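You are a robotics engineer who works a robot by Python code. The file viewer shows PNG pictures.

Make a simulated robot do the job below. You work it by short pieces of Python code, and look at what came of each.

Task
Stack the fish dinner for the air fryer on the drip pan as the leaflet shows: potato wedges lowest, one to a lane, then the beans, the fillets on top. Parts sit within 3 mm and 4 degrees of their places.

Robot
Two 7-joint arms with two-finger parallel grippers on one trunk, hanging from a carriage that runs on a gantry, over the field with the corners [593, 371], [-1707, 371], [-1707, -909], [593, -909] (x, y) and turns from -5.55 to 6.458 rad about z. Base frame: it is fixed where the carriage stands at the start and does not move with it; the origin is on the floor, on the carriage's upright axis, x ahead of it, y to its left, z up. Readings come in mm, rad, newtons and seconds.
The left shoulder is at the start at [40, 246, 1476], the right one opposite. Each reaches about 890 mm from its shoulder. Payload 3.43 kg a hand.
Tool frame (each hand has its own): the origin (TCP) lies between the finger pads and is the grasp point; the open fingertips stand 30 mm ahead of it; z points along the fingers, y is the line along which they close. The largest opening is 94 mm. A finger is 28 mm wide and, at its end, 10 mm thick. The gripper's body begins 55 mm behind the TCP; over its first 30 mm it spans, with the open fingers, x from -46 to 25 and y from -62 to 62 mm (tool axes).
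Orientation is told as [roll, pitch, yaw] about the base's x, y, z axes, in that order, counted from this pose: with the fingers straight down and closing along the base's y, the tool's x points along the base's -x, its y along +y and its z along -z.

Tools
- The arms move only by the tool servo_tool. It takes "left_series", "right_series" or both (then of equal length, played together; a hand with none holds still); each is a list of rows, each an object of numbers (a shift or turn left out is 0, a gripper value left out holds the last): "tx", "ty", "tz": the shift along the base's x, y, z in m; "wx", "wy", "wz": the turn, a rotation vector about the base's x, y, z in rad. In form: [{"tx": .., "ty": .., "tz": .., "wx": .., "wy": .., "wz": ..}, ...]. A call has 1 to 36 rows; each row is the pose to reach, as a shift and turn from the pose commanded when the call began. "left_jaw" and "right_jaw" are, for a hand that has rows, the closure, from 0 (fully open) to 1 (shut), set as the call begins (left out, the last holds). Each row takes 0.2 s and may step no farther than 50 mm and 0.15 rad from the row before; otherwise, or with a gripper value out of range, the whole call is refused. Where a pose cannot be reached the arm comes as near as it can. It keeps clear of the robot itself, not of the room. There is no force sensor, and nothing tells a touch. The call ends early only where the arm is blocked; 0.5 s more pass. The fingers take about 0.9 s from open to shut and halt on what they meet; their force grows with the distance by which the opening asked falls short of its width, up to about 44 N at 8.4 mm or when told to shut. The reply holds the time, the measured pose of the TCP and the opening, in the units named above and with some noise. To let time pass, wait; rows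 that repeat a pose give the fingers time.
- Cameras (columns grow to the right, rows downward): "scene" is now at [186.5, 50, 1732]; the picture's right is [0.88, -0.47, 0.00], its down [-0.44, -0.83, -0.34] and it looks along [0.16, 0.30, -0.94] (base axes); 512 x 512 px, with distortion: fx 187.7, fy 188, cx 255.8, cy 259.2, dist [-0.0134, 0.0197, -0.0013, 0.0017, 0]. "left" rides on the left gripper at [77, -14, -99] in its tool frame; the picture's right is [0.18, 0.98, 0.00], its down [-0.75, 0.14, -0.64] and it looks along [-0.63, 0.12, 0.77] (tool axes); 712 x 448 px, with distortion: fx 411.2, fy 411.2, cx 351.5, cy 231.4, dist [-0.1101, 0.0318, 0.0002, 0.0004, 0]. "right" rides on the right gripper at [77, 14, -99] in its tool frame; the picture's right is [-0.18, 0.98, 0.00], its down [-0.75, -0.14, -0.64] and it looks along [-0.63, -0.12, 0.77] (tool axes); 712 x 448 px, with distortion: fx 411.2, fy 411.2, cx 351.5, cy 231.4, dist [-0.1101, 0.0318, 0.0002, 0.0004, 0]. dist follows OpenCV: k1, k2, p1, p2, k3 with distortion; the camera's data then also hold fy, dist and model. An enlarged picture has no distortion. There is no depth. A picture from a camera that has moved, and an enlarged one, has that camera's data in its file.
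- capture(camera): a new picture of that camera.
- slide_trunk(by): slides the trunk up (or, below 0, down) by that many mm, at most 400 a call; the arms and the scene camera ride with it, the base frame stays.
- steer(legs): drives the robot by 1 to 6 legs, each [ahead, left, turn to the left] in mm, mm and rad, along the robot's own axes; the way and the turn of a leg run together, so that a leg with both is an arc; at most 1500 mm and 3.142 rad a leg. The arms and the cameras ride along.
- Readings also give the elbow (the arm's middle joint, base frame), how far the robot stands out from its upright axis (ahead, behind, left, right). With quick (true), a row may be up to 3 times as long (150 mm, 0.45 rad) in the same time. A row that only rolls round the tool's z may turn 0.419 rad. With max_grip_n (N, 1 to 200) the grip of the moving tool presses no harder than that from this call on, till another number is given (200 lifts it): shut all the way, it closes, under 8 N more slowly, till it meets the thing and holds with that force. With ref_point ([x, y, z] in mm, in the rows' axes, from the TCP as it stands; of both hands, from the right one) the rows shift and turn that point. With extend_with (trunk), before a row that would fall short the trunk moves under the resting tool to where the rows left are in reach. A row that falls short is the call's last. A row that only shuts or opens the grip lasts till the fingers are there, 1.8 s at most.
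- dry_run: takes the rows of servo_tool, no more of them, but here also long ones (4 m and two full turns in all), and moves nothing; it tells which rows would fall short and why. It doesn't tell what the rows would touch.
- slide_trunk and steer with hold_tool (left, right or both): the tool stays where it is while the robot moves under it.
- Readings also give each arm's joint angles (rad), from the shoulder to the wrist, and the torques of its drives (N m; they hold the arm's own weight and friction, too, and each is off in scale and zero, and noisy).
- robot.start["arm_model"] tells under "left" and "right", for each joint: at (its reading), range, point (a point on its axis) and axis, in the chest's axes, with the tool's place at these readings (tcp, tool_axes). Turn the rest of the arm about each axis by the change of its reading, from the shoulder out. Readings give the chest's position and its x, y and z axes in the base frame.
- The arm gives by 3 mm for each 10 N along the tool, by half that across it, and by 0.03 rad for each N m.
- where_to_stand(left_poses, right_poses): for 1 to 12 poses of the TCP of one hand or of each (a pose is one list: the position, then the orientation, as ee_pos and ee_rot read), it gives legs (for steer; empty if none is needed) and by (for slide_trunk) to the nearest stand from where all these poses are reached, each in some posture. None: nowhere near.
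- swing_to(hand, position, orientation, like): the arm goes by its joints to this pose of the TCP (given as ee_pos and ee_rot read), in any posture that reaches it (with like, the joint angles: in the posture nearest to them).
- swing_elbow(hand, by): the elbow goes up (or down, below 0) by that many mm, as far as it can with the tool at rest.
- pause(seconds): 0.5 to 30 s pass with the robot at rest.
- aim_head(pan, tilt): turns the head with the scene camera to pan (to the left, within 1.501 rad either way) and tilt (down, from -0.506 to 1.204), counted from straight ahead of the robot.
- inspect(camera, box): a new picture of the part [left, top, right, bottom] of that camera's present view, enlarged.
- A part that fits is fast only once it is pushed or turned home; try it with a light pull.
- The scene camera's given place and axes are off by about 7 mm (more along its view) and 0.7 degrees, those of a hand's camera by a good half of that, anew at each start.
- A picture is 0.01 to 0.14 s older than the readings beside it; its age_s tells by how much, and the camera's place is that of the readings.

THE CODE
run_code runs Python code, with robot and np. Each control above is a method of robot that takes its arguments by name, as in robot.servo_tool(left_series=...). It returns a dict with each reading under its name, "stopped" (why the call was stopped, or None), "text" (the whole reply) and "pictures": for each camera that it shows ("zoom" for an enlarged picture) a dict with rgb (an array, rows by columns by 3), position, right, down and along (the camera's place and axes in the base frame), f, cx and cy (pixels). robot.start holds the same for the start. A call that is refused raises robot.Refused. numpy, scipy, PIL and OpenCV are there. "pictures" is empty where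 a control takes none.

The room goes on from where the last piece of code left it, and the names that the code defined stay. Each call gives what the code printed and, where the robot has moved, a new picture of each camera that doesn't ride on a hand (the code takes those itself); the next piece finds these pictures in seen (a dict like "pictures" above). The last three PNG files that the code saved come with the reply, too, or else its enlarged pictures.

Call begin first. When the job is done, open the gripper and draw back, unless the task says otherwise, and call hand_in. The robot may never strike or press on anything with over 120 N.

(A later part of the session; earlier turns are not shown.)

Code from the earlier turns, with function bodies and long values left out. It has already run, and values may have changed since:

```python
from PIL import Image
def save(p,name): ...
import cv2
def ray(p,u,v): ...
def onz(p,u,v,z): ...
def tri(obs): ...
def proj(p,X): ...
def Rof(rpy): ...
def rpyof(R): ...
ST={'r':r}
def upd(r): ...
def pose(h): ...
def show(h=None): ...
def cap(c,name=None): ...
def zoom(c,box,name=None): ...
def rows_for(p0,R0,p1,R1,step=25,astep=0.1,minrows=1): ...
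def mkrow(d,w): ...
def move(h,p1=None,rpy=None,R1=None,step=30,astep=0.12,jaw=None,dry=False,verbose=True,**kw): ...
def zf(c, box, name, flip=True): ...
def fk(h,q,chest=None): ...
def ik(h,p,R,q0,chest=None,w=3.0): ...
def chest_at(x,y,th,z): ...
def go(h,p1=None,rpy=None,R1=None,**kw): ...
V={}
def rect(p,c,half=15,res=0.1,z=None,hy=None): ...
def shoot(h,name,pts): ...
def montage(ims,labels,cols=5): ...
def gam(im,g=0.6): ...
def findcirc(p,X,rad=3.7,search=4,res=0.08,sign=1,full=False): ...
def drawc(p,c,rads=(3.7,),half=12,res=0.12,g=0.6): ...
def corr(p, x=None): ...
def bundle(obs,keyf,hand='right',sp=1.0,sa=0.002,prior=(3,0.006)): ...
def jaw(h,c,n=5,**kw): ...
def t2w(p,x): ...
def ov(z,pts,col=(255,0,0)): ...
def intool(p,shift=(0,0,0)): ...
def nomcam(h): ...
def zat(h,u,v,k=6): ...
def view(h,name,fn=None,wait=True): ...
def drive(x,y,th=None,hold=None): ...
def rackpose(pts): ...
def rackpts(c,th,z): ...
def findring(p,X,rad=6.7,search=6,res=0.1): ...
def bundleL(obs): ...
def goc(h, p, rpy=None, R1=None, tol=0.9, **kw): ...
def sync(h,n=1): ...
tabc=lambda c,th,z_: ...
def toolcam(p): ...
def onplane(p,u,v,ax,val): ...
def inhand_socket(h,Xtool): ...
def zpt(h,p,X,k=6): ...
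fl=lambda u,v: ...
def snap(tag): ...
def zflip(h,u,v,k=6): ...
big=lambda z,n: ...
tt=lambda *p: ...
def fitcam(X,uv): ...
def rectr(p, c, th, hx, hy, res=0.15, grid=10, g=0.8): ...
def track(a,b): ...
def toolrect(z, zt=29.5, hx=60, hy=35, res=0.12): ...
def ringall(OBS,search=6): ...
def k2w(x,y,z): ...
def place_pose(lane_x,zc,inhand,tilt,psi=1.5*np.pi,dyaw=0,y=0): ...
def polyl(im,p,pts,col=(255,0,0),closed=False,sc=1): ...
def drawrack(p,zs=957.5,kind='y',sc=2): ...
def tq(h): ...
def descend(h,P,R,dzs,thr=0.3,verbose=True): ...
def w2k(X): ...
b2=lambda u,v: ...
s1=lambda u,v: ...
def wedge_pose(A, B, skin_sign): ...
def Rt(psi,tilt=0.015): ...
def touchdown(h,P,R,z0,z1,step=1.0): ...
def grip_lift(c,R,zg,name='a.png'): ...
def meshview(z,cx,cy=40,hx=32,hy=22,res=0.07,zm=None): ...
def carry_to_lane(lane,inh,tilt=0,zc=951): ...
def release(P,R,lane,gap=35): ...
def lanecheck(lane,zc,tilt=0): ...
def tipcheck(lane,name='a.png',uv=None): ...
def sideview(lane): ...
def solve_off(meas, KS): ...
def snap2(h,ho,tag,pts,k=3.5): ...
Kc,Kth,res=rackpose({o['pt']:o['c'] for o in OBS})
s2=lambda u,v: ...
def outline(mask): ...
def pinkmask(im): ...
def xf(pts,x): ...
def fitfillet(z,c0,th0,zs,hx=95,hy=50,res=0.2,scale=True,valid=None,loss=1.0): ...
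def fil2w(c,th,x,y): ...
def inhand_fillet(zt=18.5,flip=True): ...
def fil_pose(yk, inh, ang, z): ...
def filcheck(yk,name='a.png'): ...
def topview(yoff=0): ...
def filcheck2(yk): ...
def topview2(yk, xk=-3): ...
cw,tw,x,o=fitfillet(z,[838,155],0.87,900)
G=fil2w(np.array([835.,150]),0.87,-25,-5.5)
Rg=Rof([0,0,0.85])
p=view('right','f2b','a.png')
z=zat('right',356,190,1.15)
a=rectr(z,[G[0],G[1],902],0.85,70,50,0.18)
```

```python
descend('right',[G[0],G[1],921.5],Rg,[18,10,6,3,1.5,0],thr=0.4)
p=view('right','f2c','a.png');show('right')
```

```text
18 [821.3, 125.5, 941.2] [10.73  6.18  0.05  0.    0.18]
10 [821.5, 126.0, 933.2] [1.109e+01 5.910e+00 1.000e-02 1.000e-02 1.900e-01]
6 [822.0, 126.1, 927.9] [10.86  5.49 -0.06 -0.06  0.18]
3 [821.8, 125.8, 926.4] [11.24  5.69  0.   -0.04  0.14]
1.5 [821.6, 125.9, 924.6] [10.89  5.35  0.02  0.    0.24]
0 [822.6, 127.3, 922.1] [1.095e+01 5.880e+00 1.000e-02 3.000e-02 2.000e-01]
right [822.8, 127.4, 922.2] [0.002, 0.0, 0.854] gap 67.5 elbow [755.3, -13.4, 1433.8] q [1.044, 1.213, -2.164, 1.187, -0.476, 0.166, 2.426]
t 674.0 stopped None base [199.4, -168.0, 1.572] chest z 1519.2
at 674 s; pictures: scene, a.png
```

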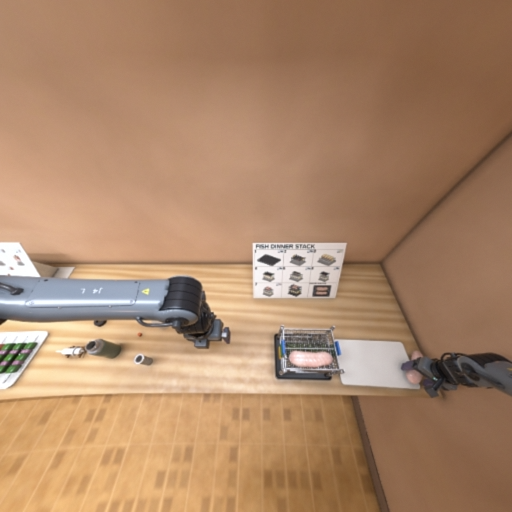

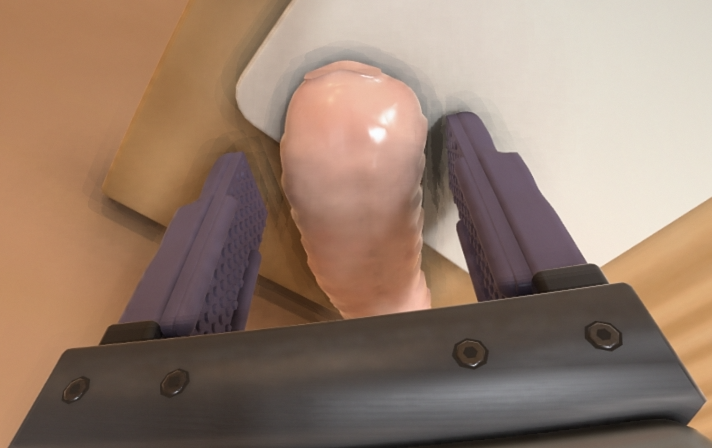

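```python
jaw('right',1.0,10,max_grip_n=12)
p=view('right','f2d','a.png');show('right')
go('right',[G[0]-2,G[1],930],R1=Rg,step=3,verbose=False)
p=view('right','f2e','b.png');show('right')
```

```text
right gap 49.7 None
right [822.9, 126.8, 922.3] [0.0, -0.002, 0.846] gap 49.7 elbow [756.5, -12.9, 1430.7] q [1.04, 1.215, -2.161, 1.189, -0.476, 0.164, 2.433]
t 678.3 stopped None base [199.4, -168.0, 1.572] chest z 1519.2
right [820.8, 126.3, 930.4] [0.0, 0.0, 0.846] gap 49.4 elbow [758.4, -17.4, 1440.0] q [1.063, 1.239, -2.155, 1.222, -0.503, 0.15, 2.423]
t 679.7 stopped None base [199.4, -168.0, 1.572] chest z 1519.2
at 680 s; pictures: scene, a.png, b.png
```

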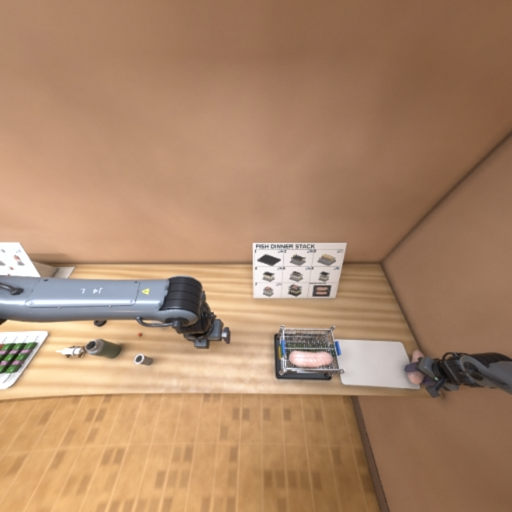

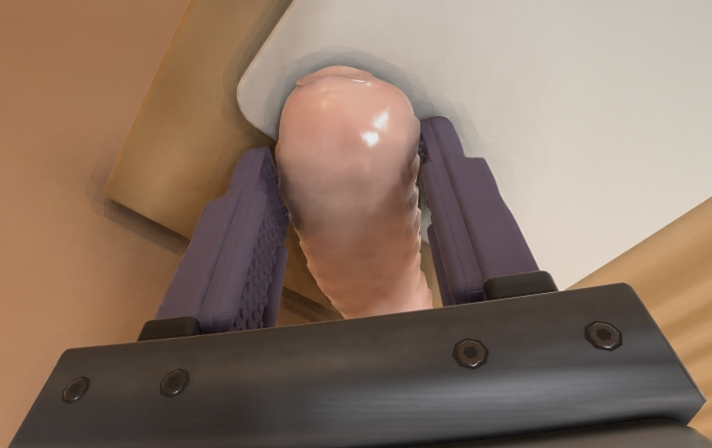

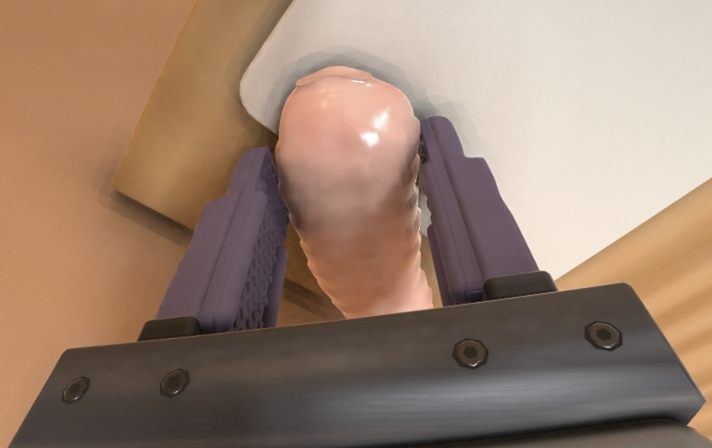

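```python
go('right',[G[0]-4,G[1],945],R1=Rg,step=4,verbose=False)
p=view('right','f2e','a.png');show('right')
go('right',[690,135,945],R1=Rg,step=10,verbose=False)
p=view('right','f2f','b.png');show('right')
```

```text
right [818.0, 124.5, 945.2] [0.0, 0.0, 0.846] gap 49.4 elbow [763.6, -30.2, 1451.1] q [1.101, 1.281, -2.143, 1.276, -0.545, 0.124, 2.405]
t 681.4 stopped None base [199.4, -168.0, 1.572] chest z 1519.2
right [690.0, 133.0, 946.0] [0.0, 0.0, 0.846] gap 49.4 elbow [759.9, -12.6, 1447.9] q [1.1, 1.243, -2.082, 1.595, -0.613, -0.164, 2.608]
t 685.0 stopped None base [199.4, -168.0, 1.572] chest z 1521.2
at 685 s; pictures: scene, a.png, b.png
```

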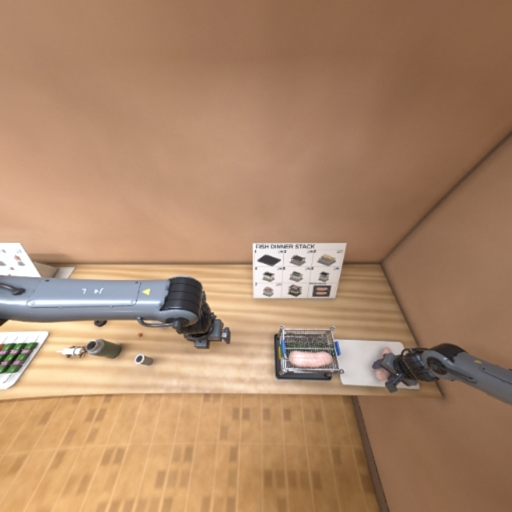

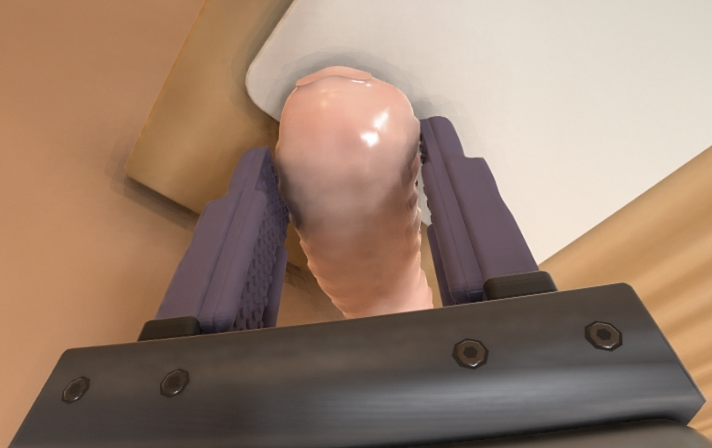

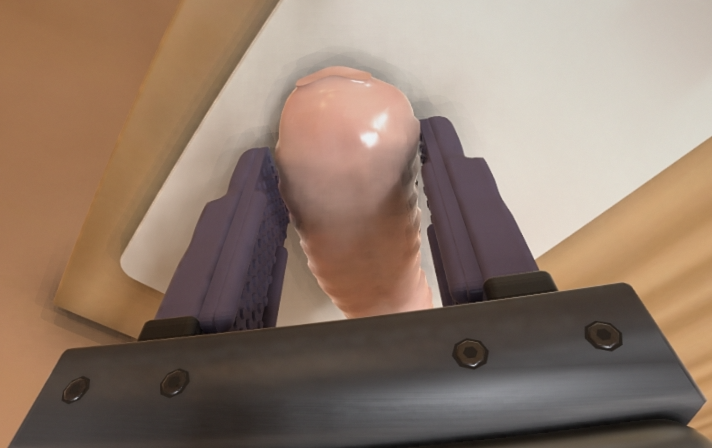

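```python
descend('right',[690,135,924],Rg,[12,8,5,2,0],thr=0.5)
p=view('right','f2g','a.png');show('right')
jaw('right',1-70/94,6,max_grip_n=200)
go('right',[690,135,1000],R1=Rg,step=10,verbose=False)
p=view('right','f2h','b.png');show('right')
```

```text
12 [690.2, 133.3, 936.3] [11.98  7.19 -0.06 -0.12  0.22]
8 [689.9, 134.9, 932.1] [ 1.148e+01  7.110e+00 -1.000e-02 -7.000e-02  1.400e-01]
5 [689.5, 133.1, 928.9] [11.63  7.03  0.06  0.12  0.19]
2 [689.5, 133.6, 926.9] [11.45  6.49  0.06 -0.04  0.16]
0 [690.0, 134.9, 925.8] [12.01  7.    0.2  -0.04  0.16]
right [690.0, 135.0, 925.8] [0.0, 0.0, 0.844] gap 49.0 elbow [749.8, -6.6, 1432.6] q [1.049, 1.19, -2.08, 1.527, -0.567, -0.15, 2.609]
t 688.6 stopped None base [199.4, -168.0, 1.572] chest z 1521.2
right gap 70.3 None
right [689.8, 135.2, 1001.3] [0.001, 0.0, 0.854] gap 70.3 elbow [773.8, -45.4, 1474.8] q [1.176, 1.37, -2.0, 1.742, -0.771, -0.202, 2.597]
t 692.7 stopped None base [199.4, -168.0, 1.572] chest z 1521.2
at 693 s; pictures: scene, a.png, b.png
```

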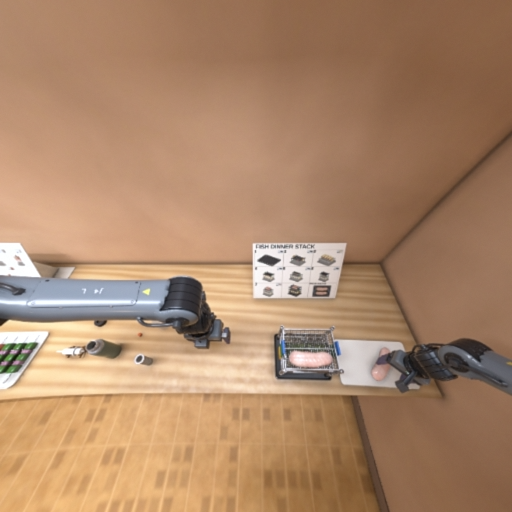

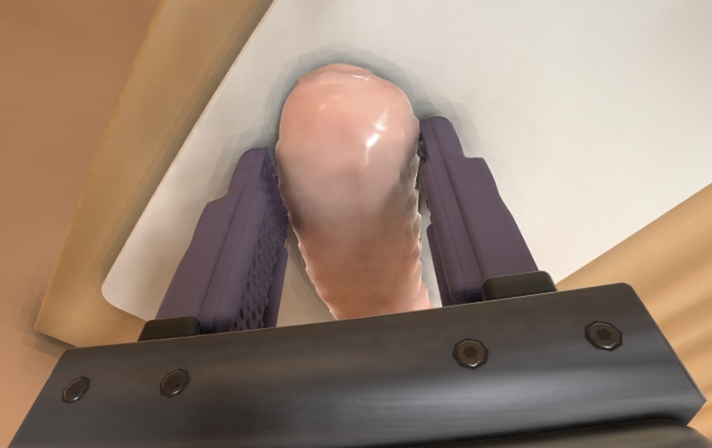

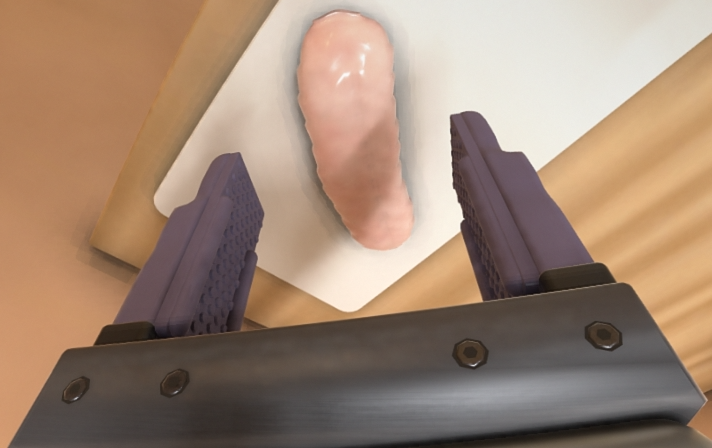

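```python
z=zpt('right',p,[707,155,900],1.5)
cw1,tw1,x,o1=fitfillet(z,[707,155],0.87,902.5)
go('right',[690,135,1030],R1=Rg,step=20,verbose=False)
go('right',[690,135,1030],rpy=[0,0,2.4],verbose=False);show('right')
go('right',[690,135,1030],rpy=[0,0,tw1+np.pi],verbose=False);show('right')
go('right',[cw1[0]+5,cw1[1]+5,1005],rpy=[0,0,tw1+np.pi],verbose=False);show('right')
p=view('right','f2i','a.png')
z=zpt('right',p,[cw1[0],cw1[1],900],1.5)
cw2,tw2,x,o2=fitfillet(z,cw1,tw1,902.5)
Image.fromarray(np.vstack([o1,o2])).save('b.png')
```

```text
local [ 7.908 -0.816  0.02   0.992] world [712.7 160.5] 0.8903 median err 0.37
right [689.1, 135.3, 1029.5] [0.004, 0.004, 2.406] gap 70.3 elbow [778.7, -58.2, 1489.3] q [1.29, 1.426, -2.037, 1.817, -0.853, -0.204, 1.063]
t 696.4 stopped None base [199.4, -168.0, 1.572] chest z 1521.2
right [688.0, 134.6, 1030.4] [0.005, 0.004, -2.252] gap 70.3 elbow [778.2, -57.2, 1487.2] q [1.323, 1.419, -2.08, 1.817, -0.843, -0.208, -0.557]
t 699.6 stopped None base [199.4, -168.0, 1.572] chest z 1522.6
right [717.0, 163.8, 1004.8] [0.005, 0.002, -2.254] gap 70.3 elbow [769.1, -25.0, 1476.7] q [1.278, 1.318, -2.08, 1.616, -0.784, -0.108, -0.611]
t 700.4 stopped None base [199.4, -168.0, 1.572] chest z 1522.6
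local [ 5.593e+00 -2.678e+00  1.000e-03  9.870e-01] world [718.3 163.2] 0.8916 median err 0.26
at 701 s; pictures: scene, a.png, b.png
```

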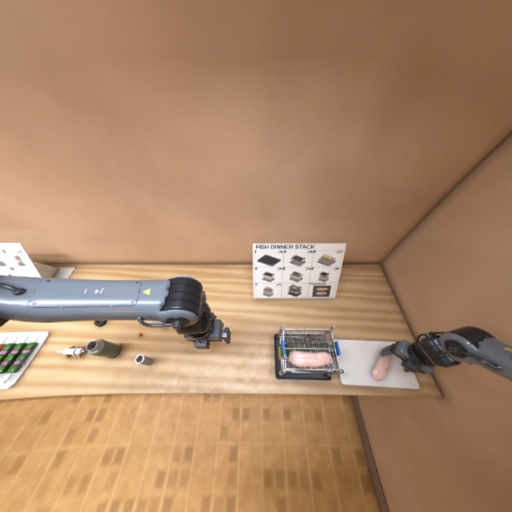

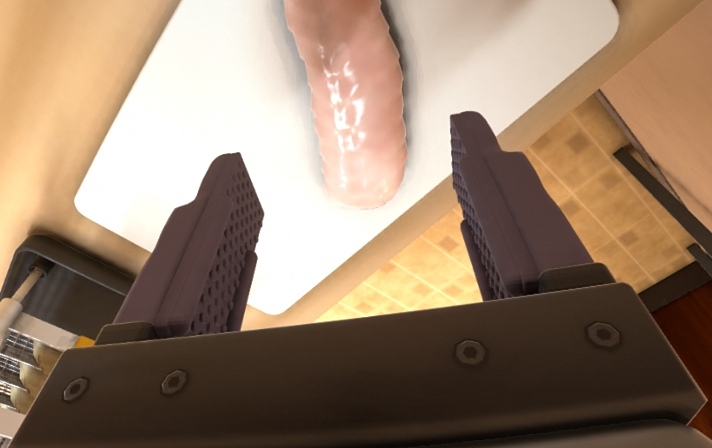

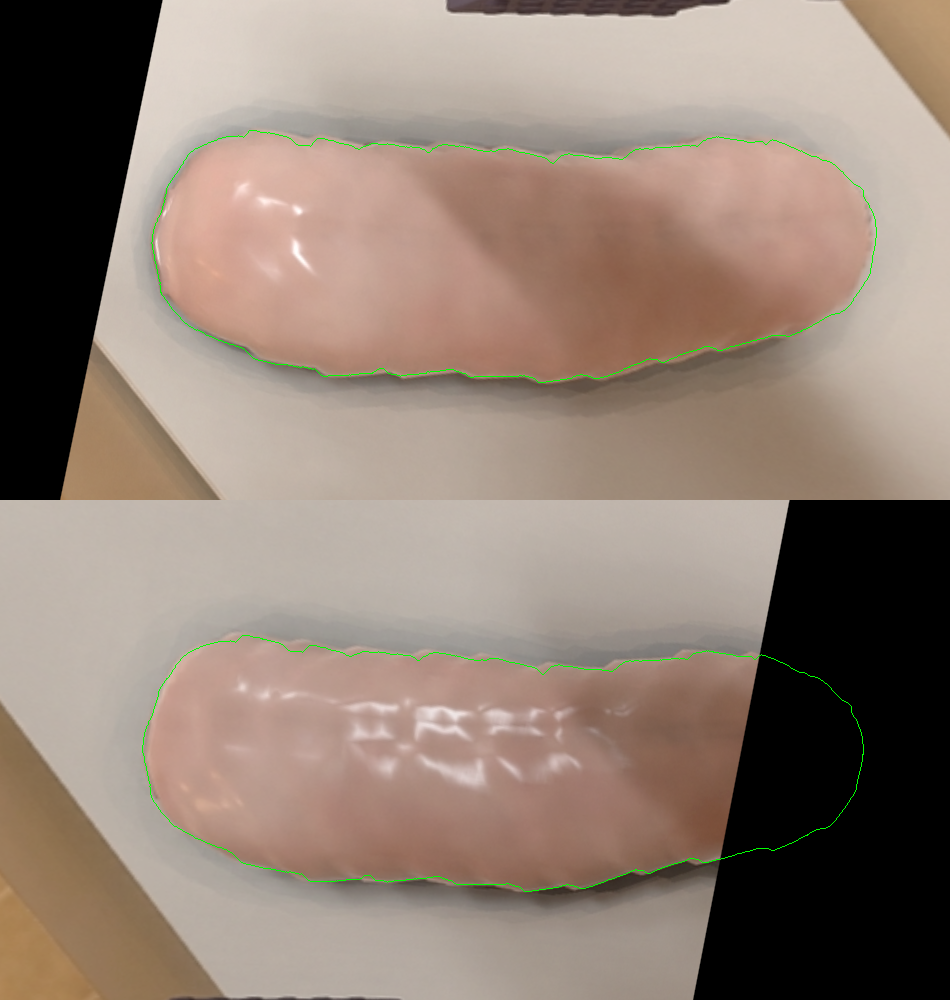

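```python
Rg=Rof([0,0,tw2+np.pi]);G=fil2w(cw2,tw2,-4,-1.5);print(G)
go('right',[G[0],G[1],950],R1=Rg,step=10,verbose=False);show('right')
q,z=inhand_fillet()
print(q['position'])
zz=-(ST['r']['right_ee_pos'][2]-902.5)
c_,a_,x,o=fitfillet(q,[-4,-1],np.pi,zz,hx=85,hy=45,valid=lambda q:(q[:,0]<55))
Image.fromarray(o).save('a.png');save(z,'b.png')
cw3,tw3,x,o3=fitfillet(z,cw2,tw2,902.5,valid=lambda q:(q[:,0]<55))
```

```text
[716.97831657 159.12551303]
right [715.1, 158.0, 950.0] [0.005, 0.004, -2.254] gap 70.3 elbow [756.3, -3.1, 1445.1] q [1.14, 1.211, -2.096, 1.487, -0.635, -0.084, -0.606]
t 702.4 stopped None base [199.4, -168.0, 1.572] chest z 1522.6
[-73.54054615  14.903019    96.02441969]
local [0.874 1.886 0.002 0.982] world [-4.9 -2.9] 3.1435 median err 0.32
local [ 0.235  1.747 -0.     0.979] world [717.1 164.5] 0.8913 median err 0.32
at 703 s; pictures: scene, a.png, b.png
```

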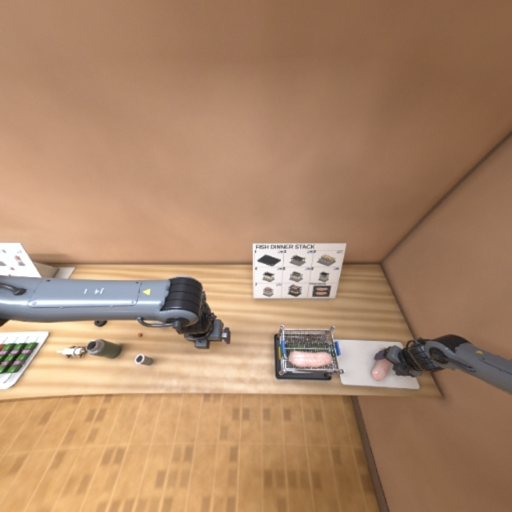

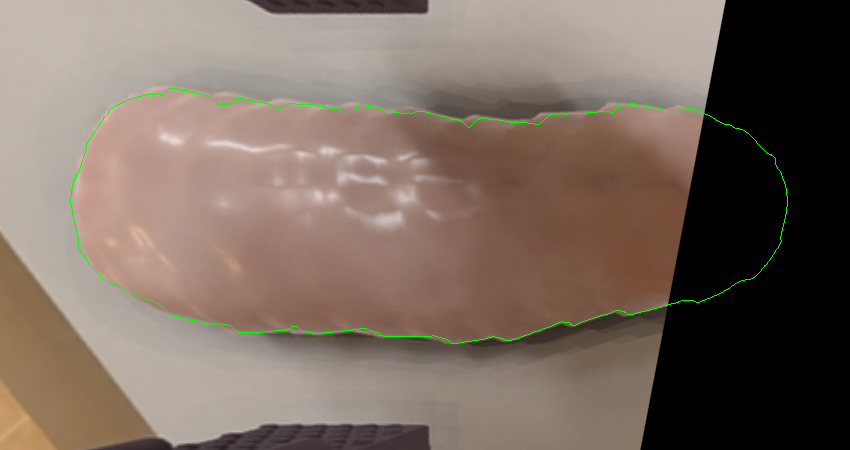

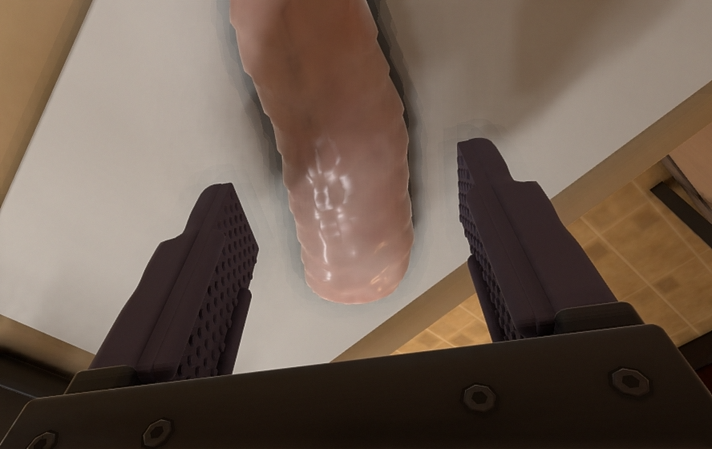

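```python
G=fil2w(cw3,tw3,-4,-1.5)+[0.8,0.5];print(G)
descend('right',[G[0],G[1],921.5],Rg,[12,6,3,1.2,0],thr=0.35);show('right')
```

```text
[716.56515466 160.90605093]
12 [714.3, 160.2, 934.2] [ 1.283e+01  7.430e+00 -2.000e-02  1.000e-02  2.300e-01]
6 [716.2, 159.9, 928.2] [12.89  7.07  0.02 -0.04  0.18]
3 [715.6, 158.8, 924.1] [12.84  7.12  0.05  0.    0.21]
1.2 [715.5, 157.9, 923.7] [13.29  6.73 -0.07 -0.05  0.2 ]
0 [715.5, 159.0, 921.5] [12.37  7.07  0.05  0.12  0.22]
right [715.5, 159.0, 921.5] [0.005, 0.001, -2.254] gap 70.3 elbow [744.5, 8.0, 1429.2] q [1.087, 1.147, -2.11, 1.407, -0.576, -0.059, -0.595]
t 706.8 stopped None base [199.4, -168.0, 1.572] chest z 1519.0
at 707 s; pictures: scene
```

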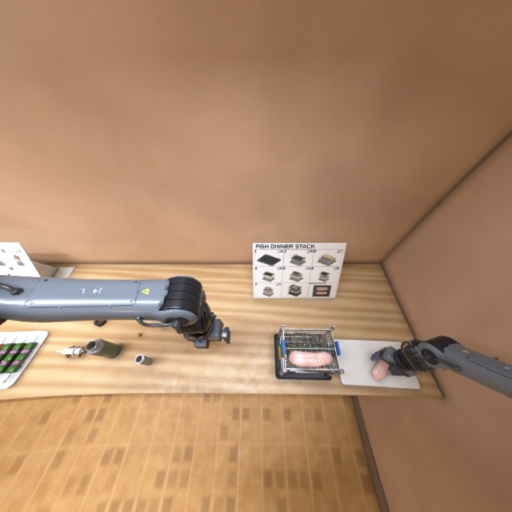

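```python
jaw('right',1.0,10,max_grip_n=12);show('right')
go('right',[G[0],G[1],934],R1=Rg,step=3,verbose=False);show('right')
q,z=inhand_fillet()
vv=lambda q:(q[:,0]>-45)&(q[:,0]<48)&(abs(q[:,1])>12)
c_,a_,x,o=fitfillet(q,[-4,-1],np.pi,-19.7,hx=85,hy=45,valid=vv,loss=0.5)
Image.fromarray(o).save('a.png');save(z,'b.png')
```

```text
right gap 50.4 None
right [716.0, 159.1, 921.4] [0.003, 0.001, -2.254] gap 50.4 elbow [744.5, 8.0, 1429.2] q [1.086, 1.147, -2.11, 1.405, -0.576, -0.058, -0.597]
t 710.5 stopped None base [199.4, -168.0, 1.572] chest z 1519.0
right [715.4, 160.4, 936.1] [0.003, 0.001, -2.254] gap 50.4 elbow [749.1, 4.2, 1437.5] q [1.115, 1.178, -2.101, 1.445, -0.609, -0.07, -0.602]
t 711.8 stopped None base [199.4, -168.0, 1.572] chest z 1519.0
local [-0.755 -0.913  0.007  0.993] world [-3.2 -0.1] 3.1485 median err 0.39
at 712 s; pictures: scene, a.png, b.png
```

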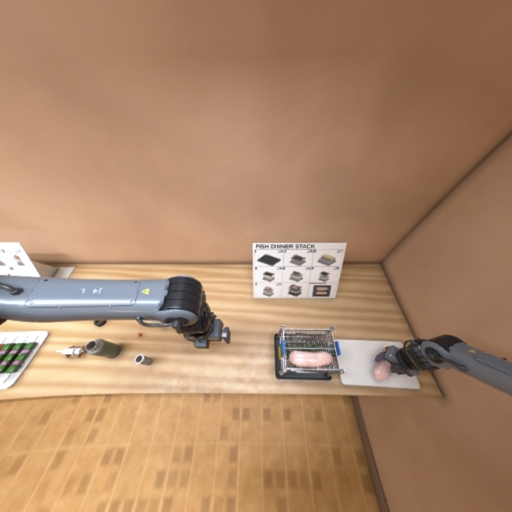

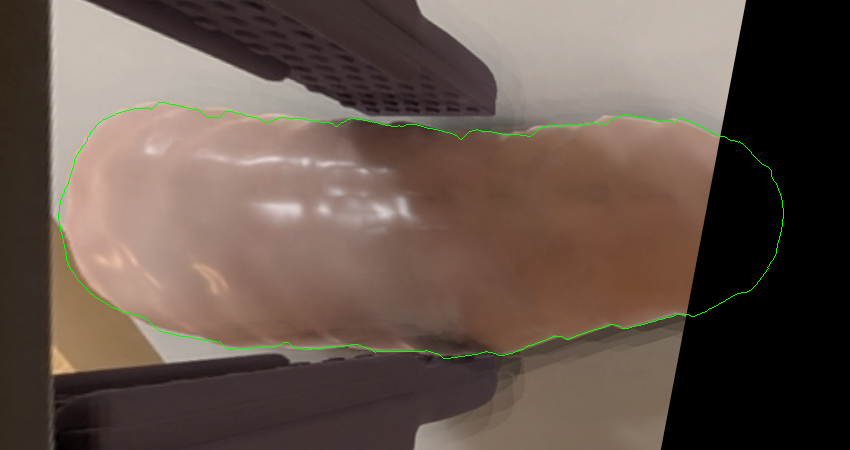

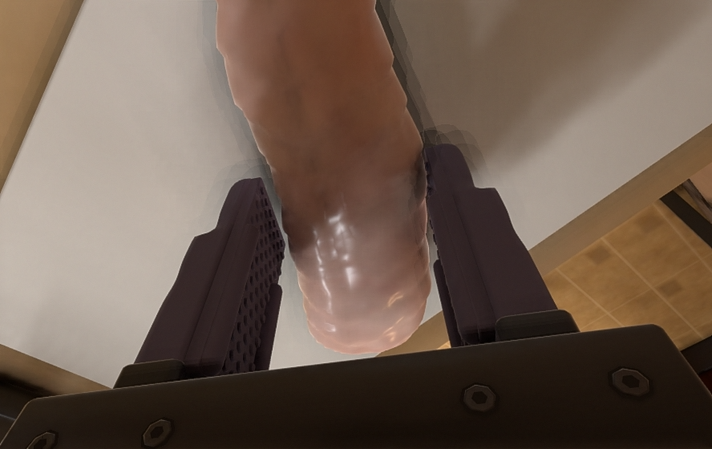

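```python
print('earlier',globals().get('inh'),globals().get('ang'))
inh2=np.array([3.2,-0.1]);ang2=0.007
go('right',[690,170,1050],R1=Rg,step=15,verbose=False);show('right')
P2,R2=fil_pose(32.15,inh2,ang2,1150);print(P2)
go('right',[620,195,1150],R1=R2,step=15,astep=0.08,verbose=False);show('right')
p=view('right','tmp','a.png')
```

```text
earlier None None
right [688.7, 170.2, 1050.0] [0.003, 0.001, -2.254] gap 50.4 elbow [774.6, -45.8, 1486.5] q [1.328, 1.382, -1.974, 1.772, -0.948, -0.168, -0.539]
t 714.4 stopped None base [199.4, -168.0, 1.572] chest z 1519.0
[ 376.45873947  220.30623311 1150.        ]
right [617.7, 193.2, 1151.0] [0.004, 0.006, 3.125] gap 50.4 elbow [772.0, -26.0, 1506.0] q [1.403, 1.354, -1.742, 1.997, -1.285, -0.173, 0.639]
t 717.2 stopped None base [199.4, -168.0, 1.572] chest z 1526.5
at 718 s; pictures: scene, a.png
```

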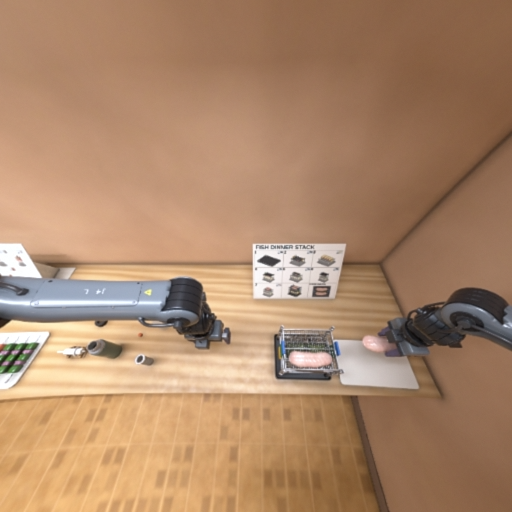

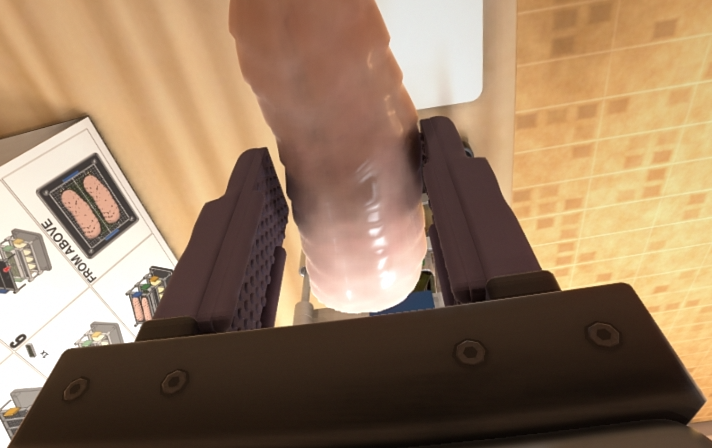

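```python
go('right',P2,R1=R2,step=15,verbose=False);show('right')
go('right',[P2[0],P2[1],1115],R1=R2,step=6,verbose=False);show('right')
z=filcheck(32.15);save(z,'c.png')
```

```text
right [375.0, 219.7, 1151.9] [0.002, -0.001, 3.126] gap 50.4 elbow [633.5, 152.9, 1510.6] q [1.576, 0.672, -1.93, 2.04, -1.251, -0.15, 1.36]
t 721.5 stopped None base [199.4, -168.0, 1.572] chest z 1519.9
right [376.5, 219.4, 1116.5] [0.002, -0.003, 3.126] gap 50.4 elbow [631.8, 153.5, 1488.5] q [1.504, 0.658, -1.957, 1.981, -1.196, -0.209, 1.309]
t 723.0 stopped None base [199.4, -168.0, 1.572] chest z 1519.9
local [-3.443 -2.58   0.     0.997] world [376.2 217.8] -0.0107 median err 0.4
at 724 s; pictures: scene, a.png, b.png, c.png
```

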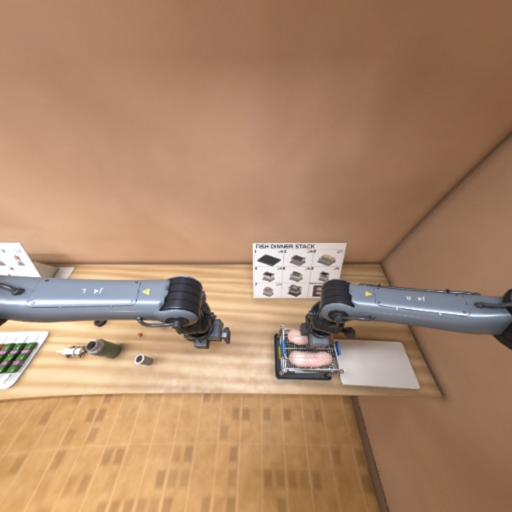

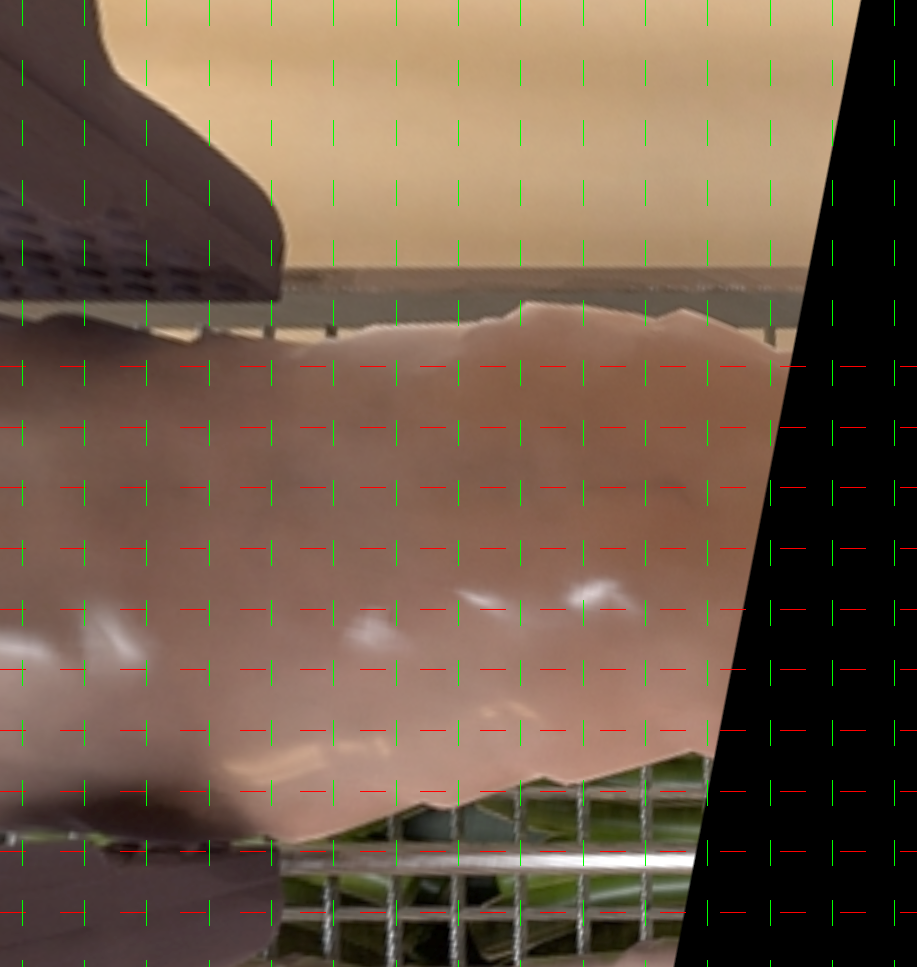

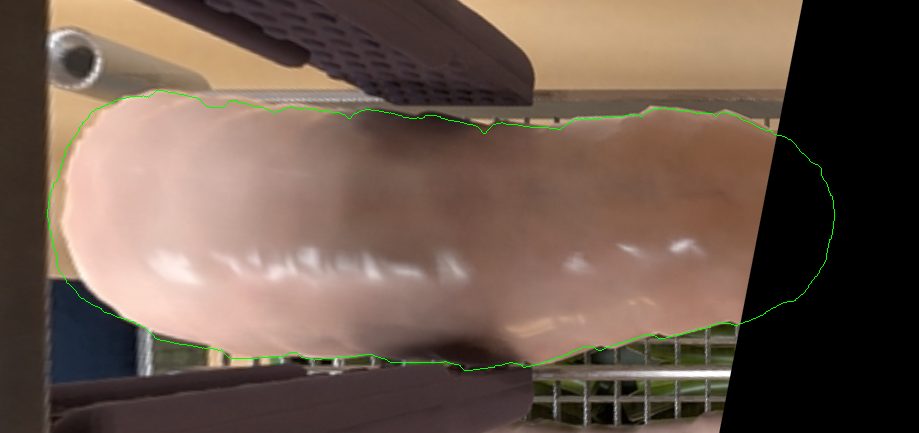

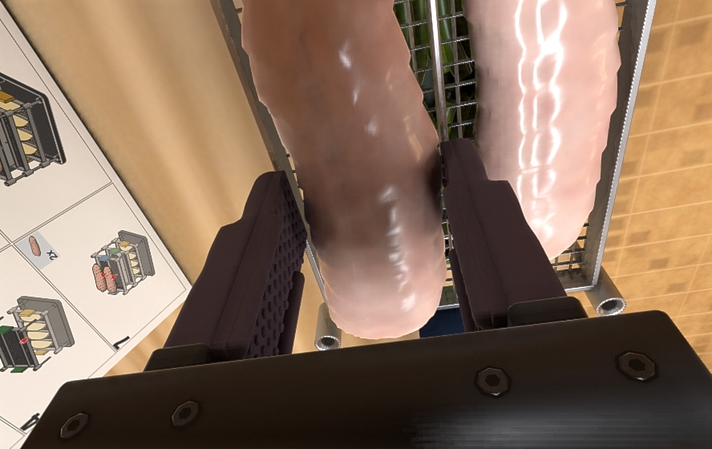

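```python
q,z=inhand_fillet()
c_,a_,x,o=fitfillet(q,[-4,-1],np.pi,-19.7,hx=85,hy=45,valid=vv,loss=0.5)
c_b,a_b,x,o2=fitfillet(q,[-4,-1],np.pi,-19.7,hx=85,hy=45,valid=lambda q:(q[:,0]<48)&((abs(q[:,1])>12)|(q[:,0]<-50)),loss=0.5)
Image.fromarray(np.vstack([o,o2])).save('a.png');show('right')
print(z['position'],V['tmp']['tcp'])
```

```text
local [-0.899 -1.064  0.009  0.985] world [-3.1  0.1] 3.1504 median err 0.37
local [-0.79  -0.97   0.005  0.984] world [-3.2 -0. ] 3.1466 median err 0.46
right [376.7, 219.4, 1116.9] [0.002, -0.003, 3.126] gap 50.4 elbow [631.3, 154.1, 1488.2] q [1.506, 0.66, -1.957, 1.983, -1.196, -0.209, 1.311]
t 724.0 stopped None base [199.4, -168.0, 1.572] chest z 1519.9
[ 449.11642112  202.2396573  1213.04052926] [ 376.7  219.4 1116.9]
at 724 s; pictures: scene, a.png
```

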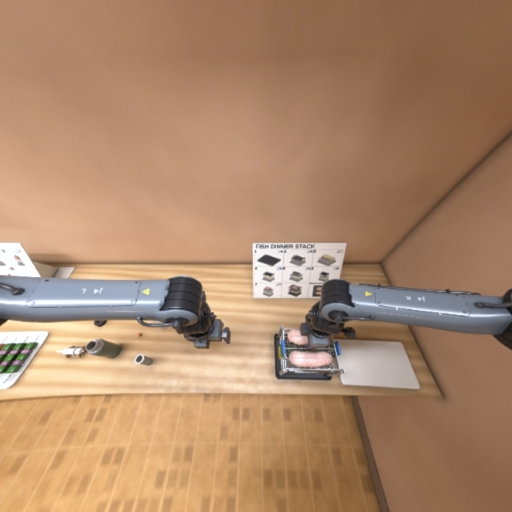

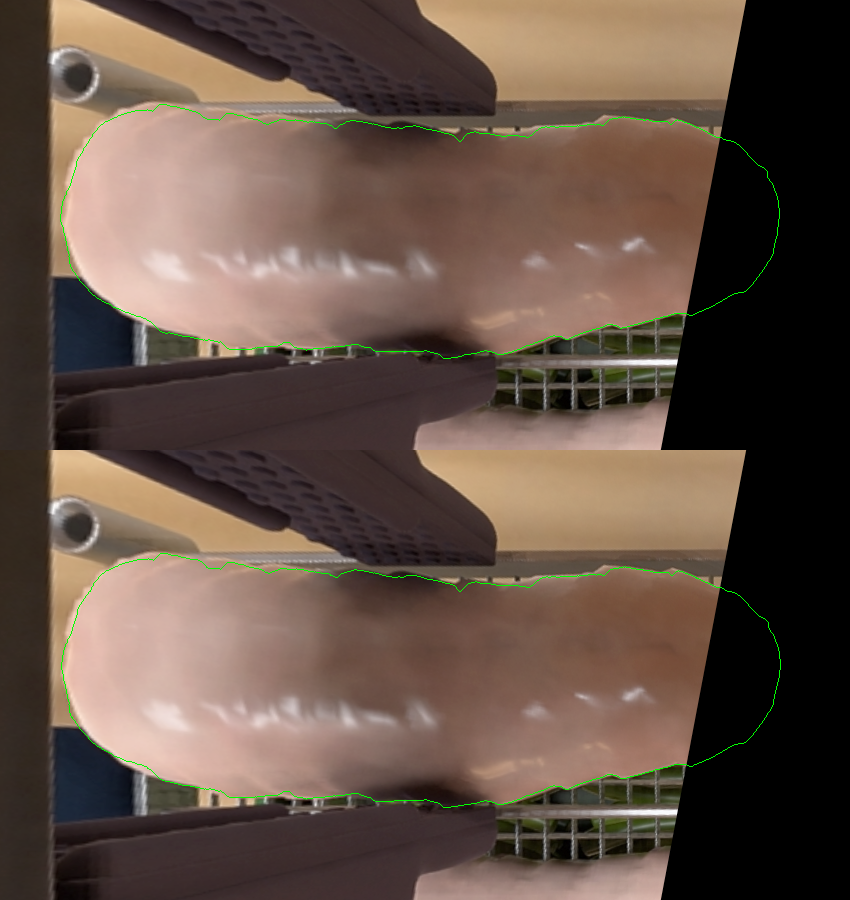

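```python
def filcheck3(yk):
    p=view('right','tmp');z=zat('right',340,150,1.1)
    vv2=lambda q:(q[:,0]<48)&((abs(q[:,1])>12)|(q[:,0]<-50))
    zs=z['position'][2]-96.0-19.7
    cw,tw,x,o=fitfillet(z,k2w(0,yk,0)[:2],Kth,zs,hx=85,hy=40,res=0.185,valid=vv2,loss=0.5)
    a=meshview(z,15,10,55,25,0.12,zm=1056)
    w=min(a.shape[1],o.shape[1])
    Image.fromarray(np.vstack([o[:,:w],a[:,:w]])).save('a.png');print('cam-tcp',z['position']-p['tcp']);return z
z=filcheck3(32.15)
```

```text
local [-1.38  -2.436 -0.     0.987] world [378.3 217.9] -0.0115 median err 0.44
cam-tcp [ 72.31642112 -17.0603427   96.14068182]
at 725 s; pictures: scene, a.png
```

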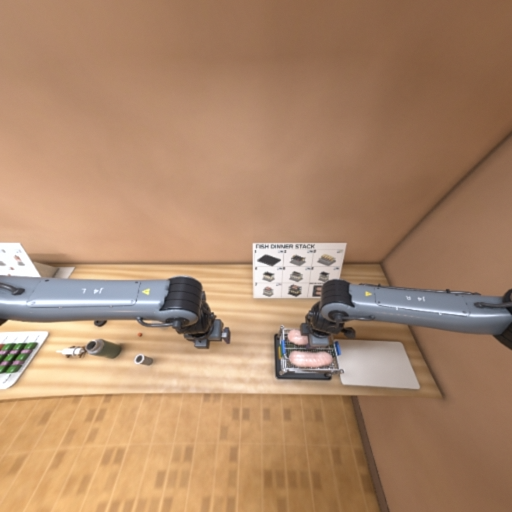

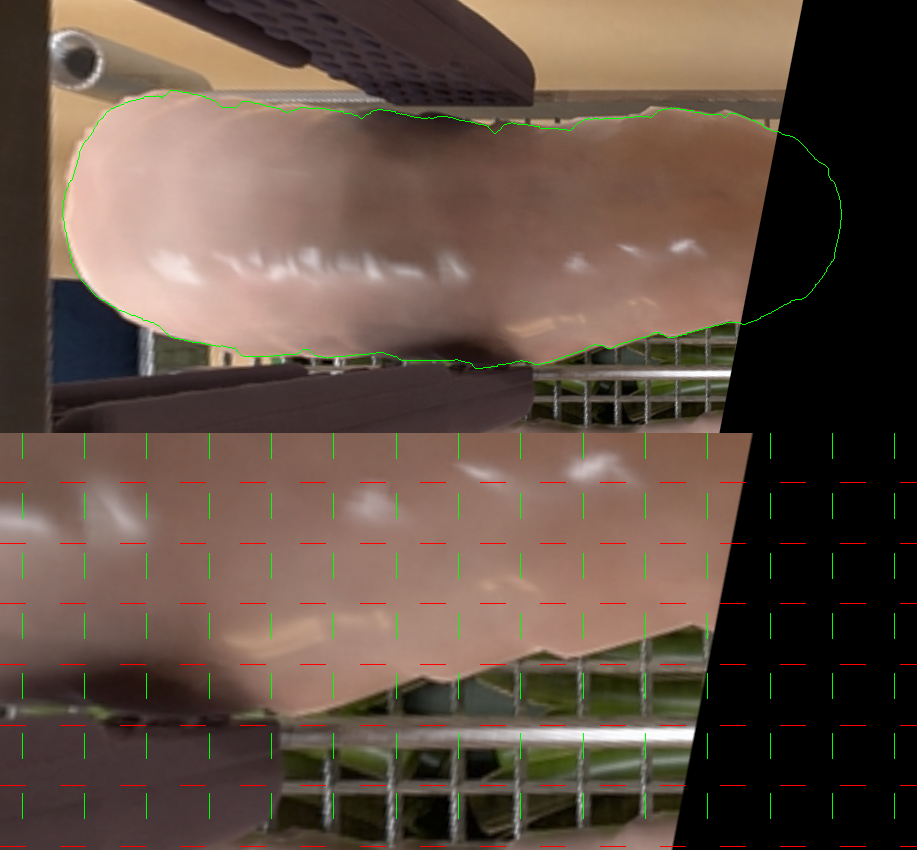

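```python
P2b=P2+np.array([0.8,1.0,0]);P2b[2]=1099.5
descend('right',P2b,R2,[8,3,0],thr=0.35);show('right')
z=filcheck3(32.15);save(z,'b.png')
```

```text
8 [377.0, 221.8, 1107.8] [19.23 10.67  0.02 -0.06  0.29]
3 [377.0, 220.5, 1104.0] [19.41 10.94 -0.04 -0.08  0.22]
0 [376.9, 220.2, 1098.9] [20.1  10.49  0.06 -0.04  0.15]
right [376.9, 220.2, 1098.9] [0.002, -0.003, 3.126] gap 50.4 elbow [629.9, 155.9, 1479.7] q [1.473, 0.653, -1.969, 1.946, -1.169, -0.232, 1.278]
t 726.6 stopped None base [199.4, -168.0, 1.572] chest z 1519.9
local [-1.500e-01 -1.039e+00 -1.000e-03  9.870e-01] world [379.5 219.3] -0.0122 median err 0.39
cam-tcp [ 73.62296893 -16.86299171  96.93285508]
at 727 s; pictures: scene, a.png, b.png
```

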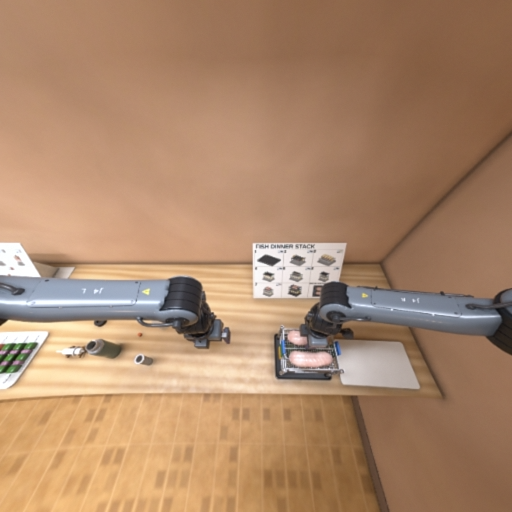

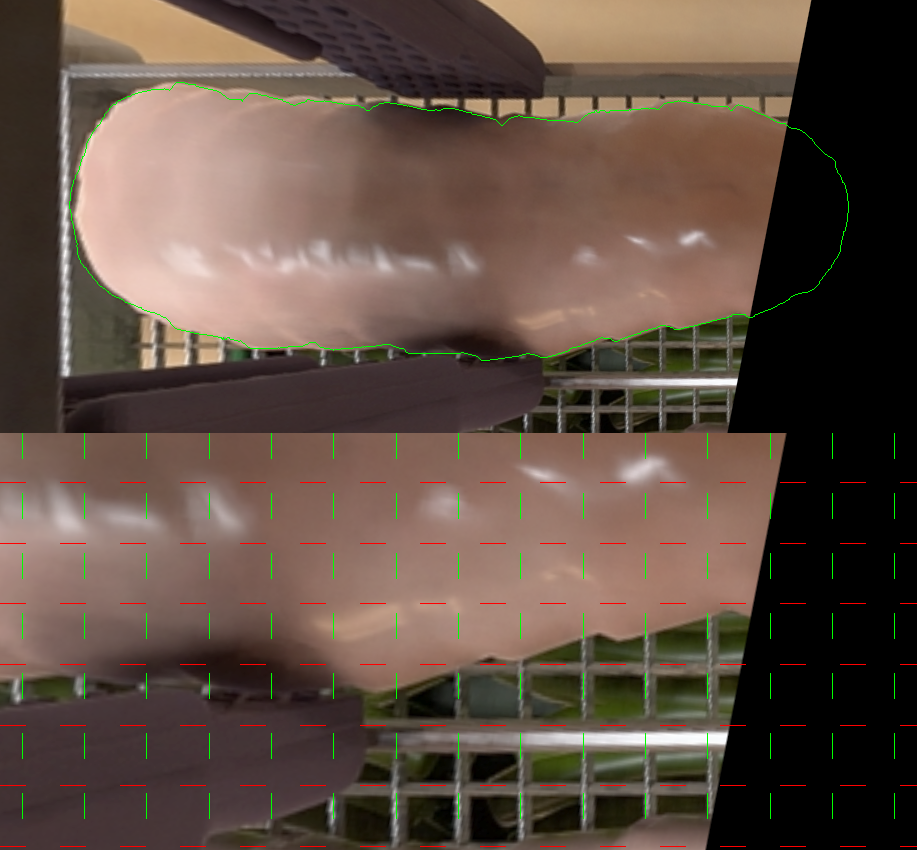

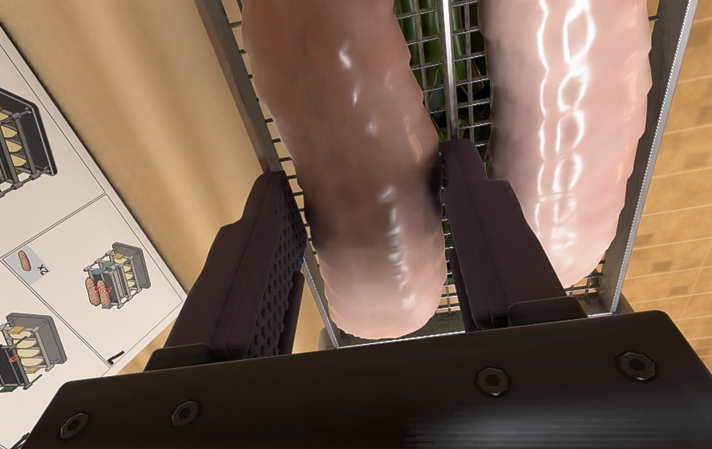

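```python
descend('right',P2b,R2,[-0.8,-1.6],thr=0.35)
jaw('right',1-56/94,8);show('right')
p=view('right','tmp');z=zat('right',340,150,1.1);save(z,'b.png')
go('right',[P2b[0],P2b[1],1112],R1=R2,step=3,verbose=False)
go('right',[P2b[0],P2b[1],1150],R1=R2,step=10,verbose=False);show('right')
p=view('right','tmp','a.png')
```

```text
-0.8 [376.9, 220.7, 1099.3] [20.   11.04 -0.09  0.05  0.17]
-1.6 [376.9, 220.7, 1099.1] [19.11  9.95  0.09 -0.08  0.14]
right gap 56.4 None
right [376.9, 220.3, 1098.4] [0.002, -0.003, 3.126] gap 56.4 elbow [631.0, 153.2, 1480.4] q [1.471, 0.653, -1.969, 1.946, -1.168, -0.234, 1.278]
t 729.7 stopped None base [199.4, -168.0, 1.572] chest z 1519.9
right [376.5, 218.9, 1151.6] [0.002, -0.003, 3.126] gap 56.4 elbow [636.6, 155.5, 1511.7] q [1.566, 0.679, -1.923, 2.039, -1.251, -0.159, 1.351]
t 732.8 stopped None base [199.4, -168.0, 1.572] chest z 1523.4
at 733 s; pictures: scene, b.png, a.png
```

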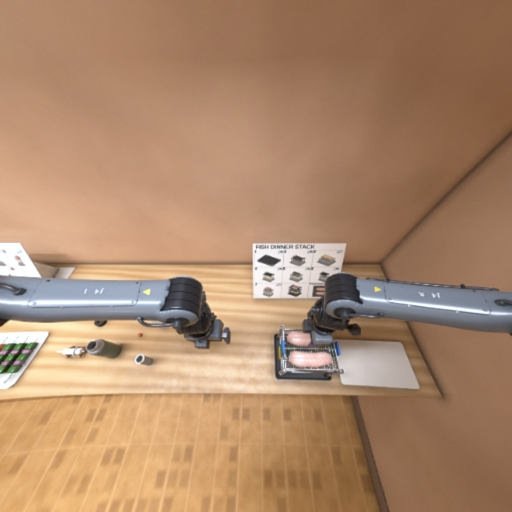

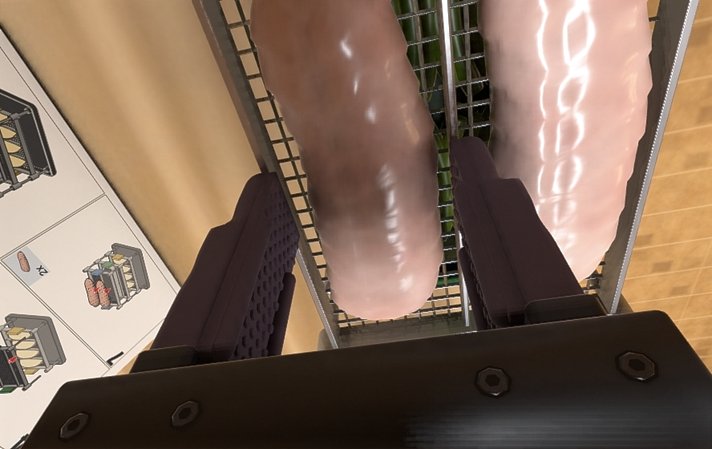

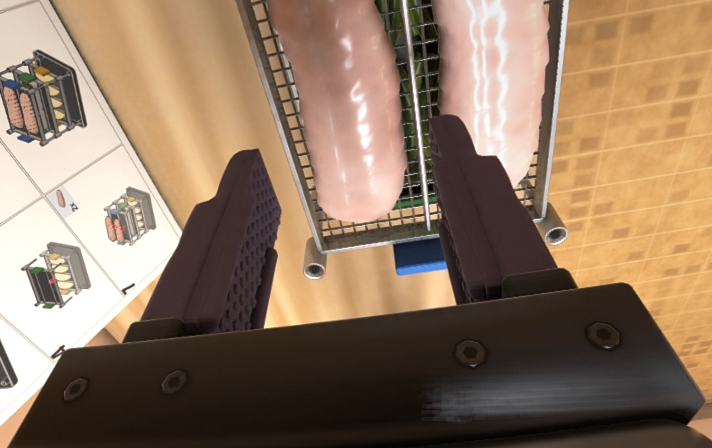

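```python
go('right',[P2b[0],P2b[1],1185],R1=R2,step=15,verbose=False)
jaw('right',0,5,max_grip_n=200)
def framepic(z,res=0.22):
    hx,hy=105,80
    im=rectr(z,k2w(0,0,1067),Kth,hx,hy,res,grid=0)
    for x in(-90.2,90.2):
        for y0 in range(0,im.shape[0],40): cv2.line(im,(int(round((hx+x)/res)),y0),(int(round((hx+x)/res)),y0+15),(255,0,0),1)
    for y in(-65,0,65):
        for x0 in range(0,im.shape[1],40): cv2.line(im,(x0,int(round((hy-y)/res))),(x0+15,int(round((hy-y)/res))),(255,0,0),1)
    return im
zb=topview2(32.15)
cw,tw,xb,o=fitfillet(zb,k2w(0,32.15,0)[:2],Kth,1067.5,hx=85,hy=33,res=0.185)
Image.fromarray(framepic(zb)).save('a.png');Image.fromarray(o).save('b.png');save(zb,'c.png')
```

```text
right gap 94.1 None
right [381.9, 232.0, 1191.1] [0.001, 0.382, 3.133] gap 94.1 elbow [508.6, 194.2, 1603.5] q [1.871, 0.257, -2.239, 1.95, -1.307, 0.087, 1.595]
t 737.5 stopped None base [199.4, -168.0, 1.572] chest z 1526.2
local [-1.571 -0.03   0.007  1.004] world [378.1 220.3] -0.004 median err 0.32
at 738 s; pictures: scene, a.png, b.png, c.png
```

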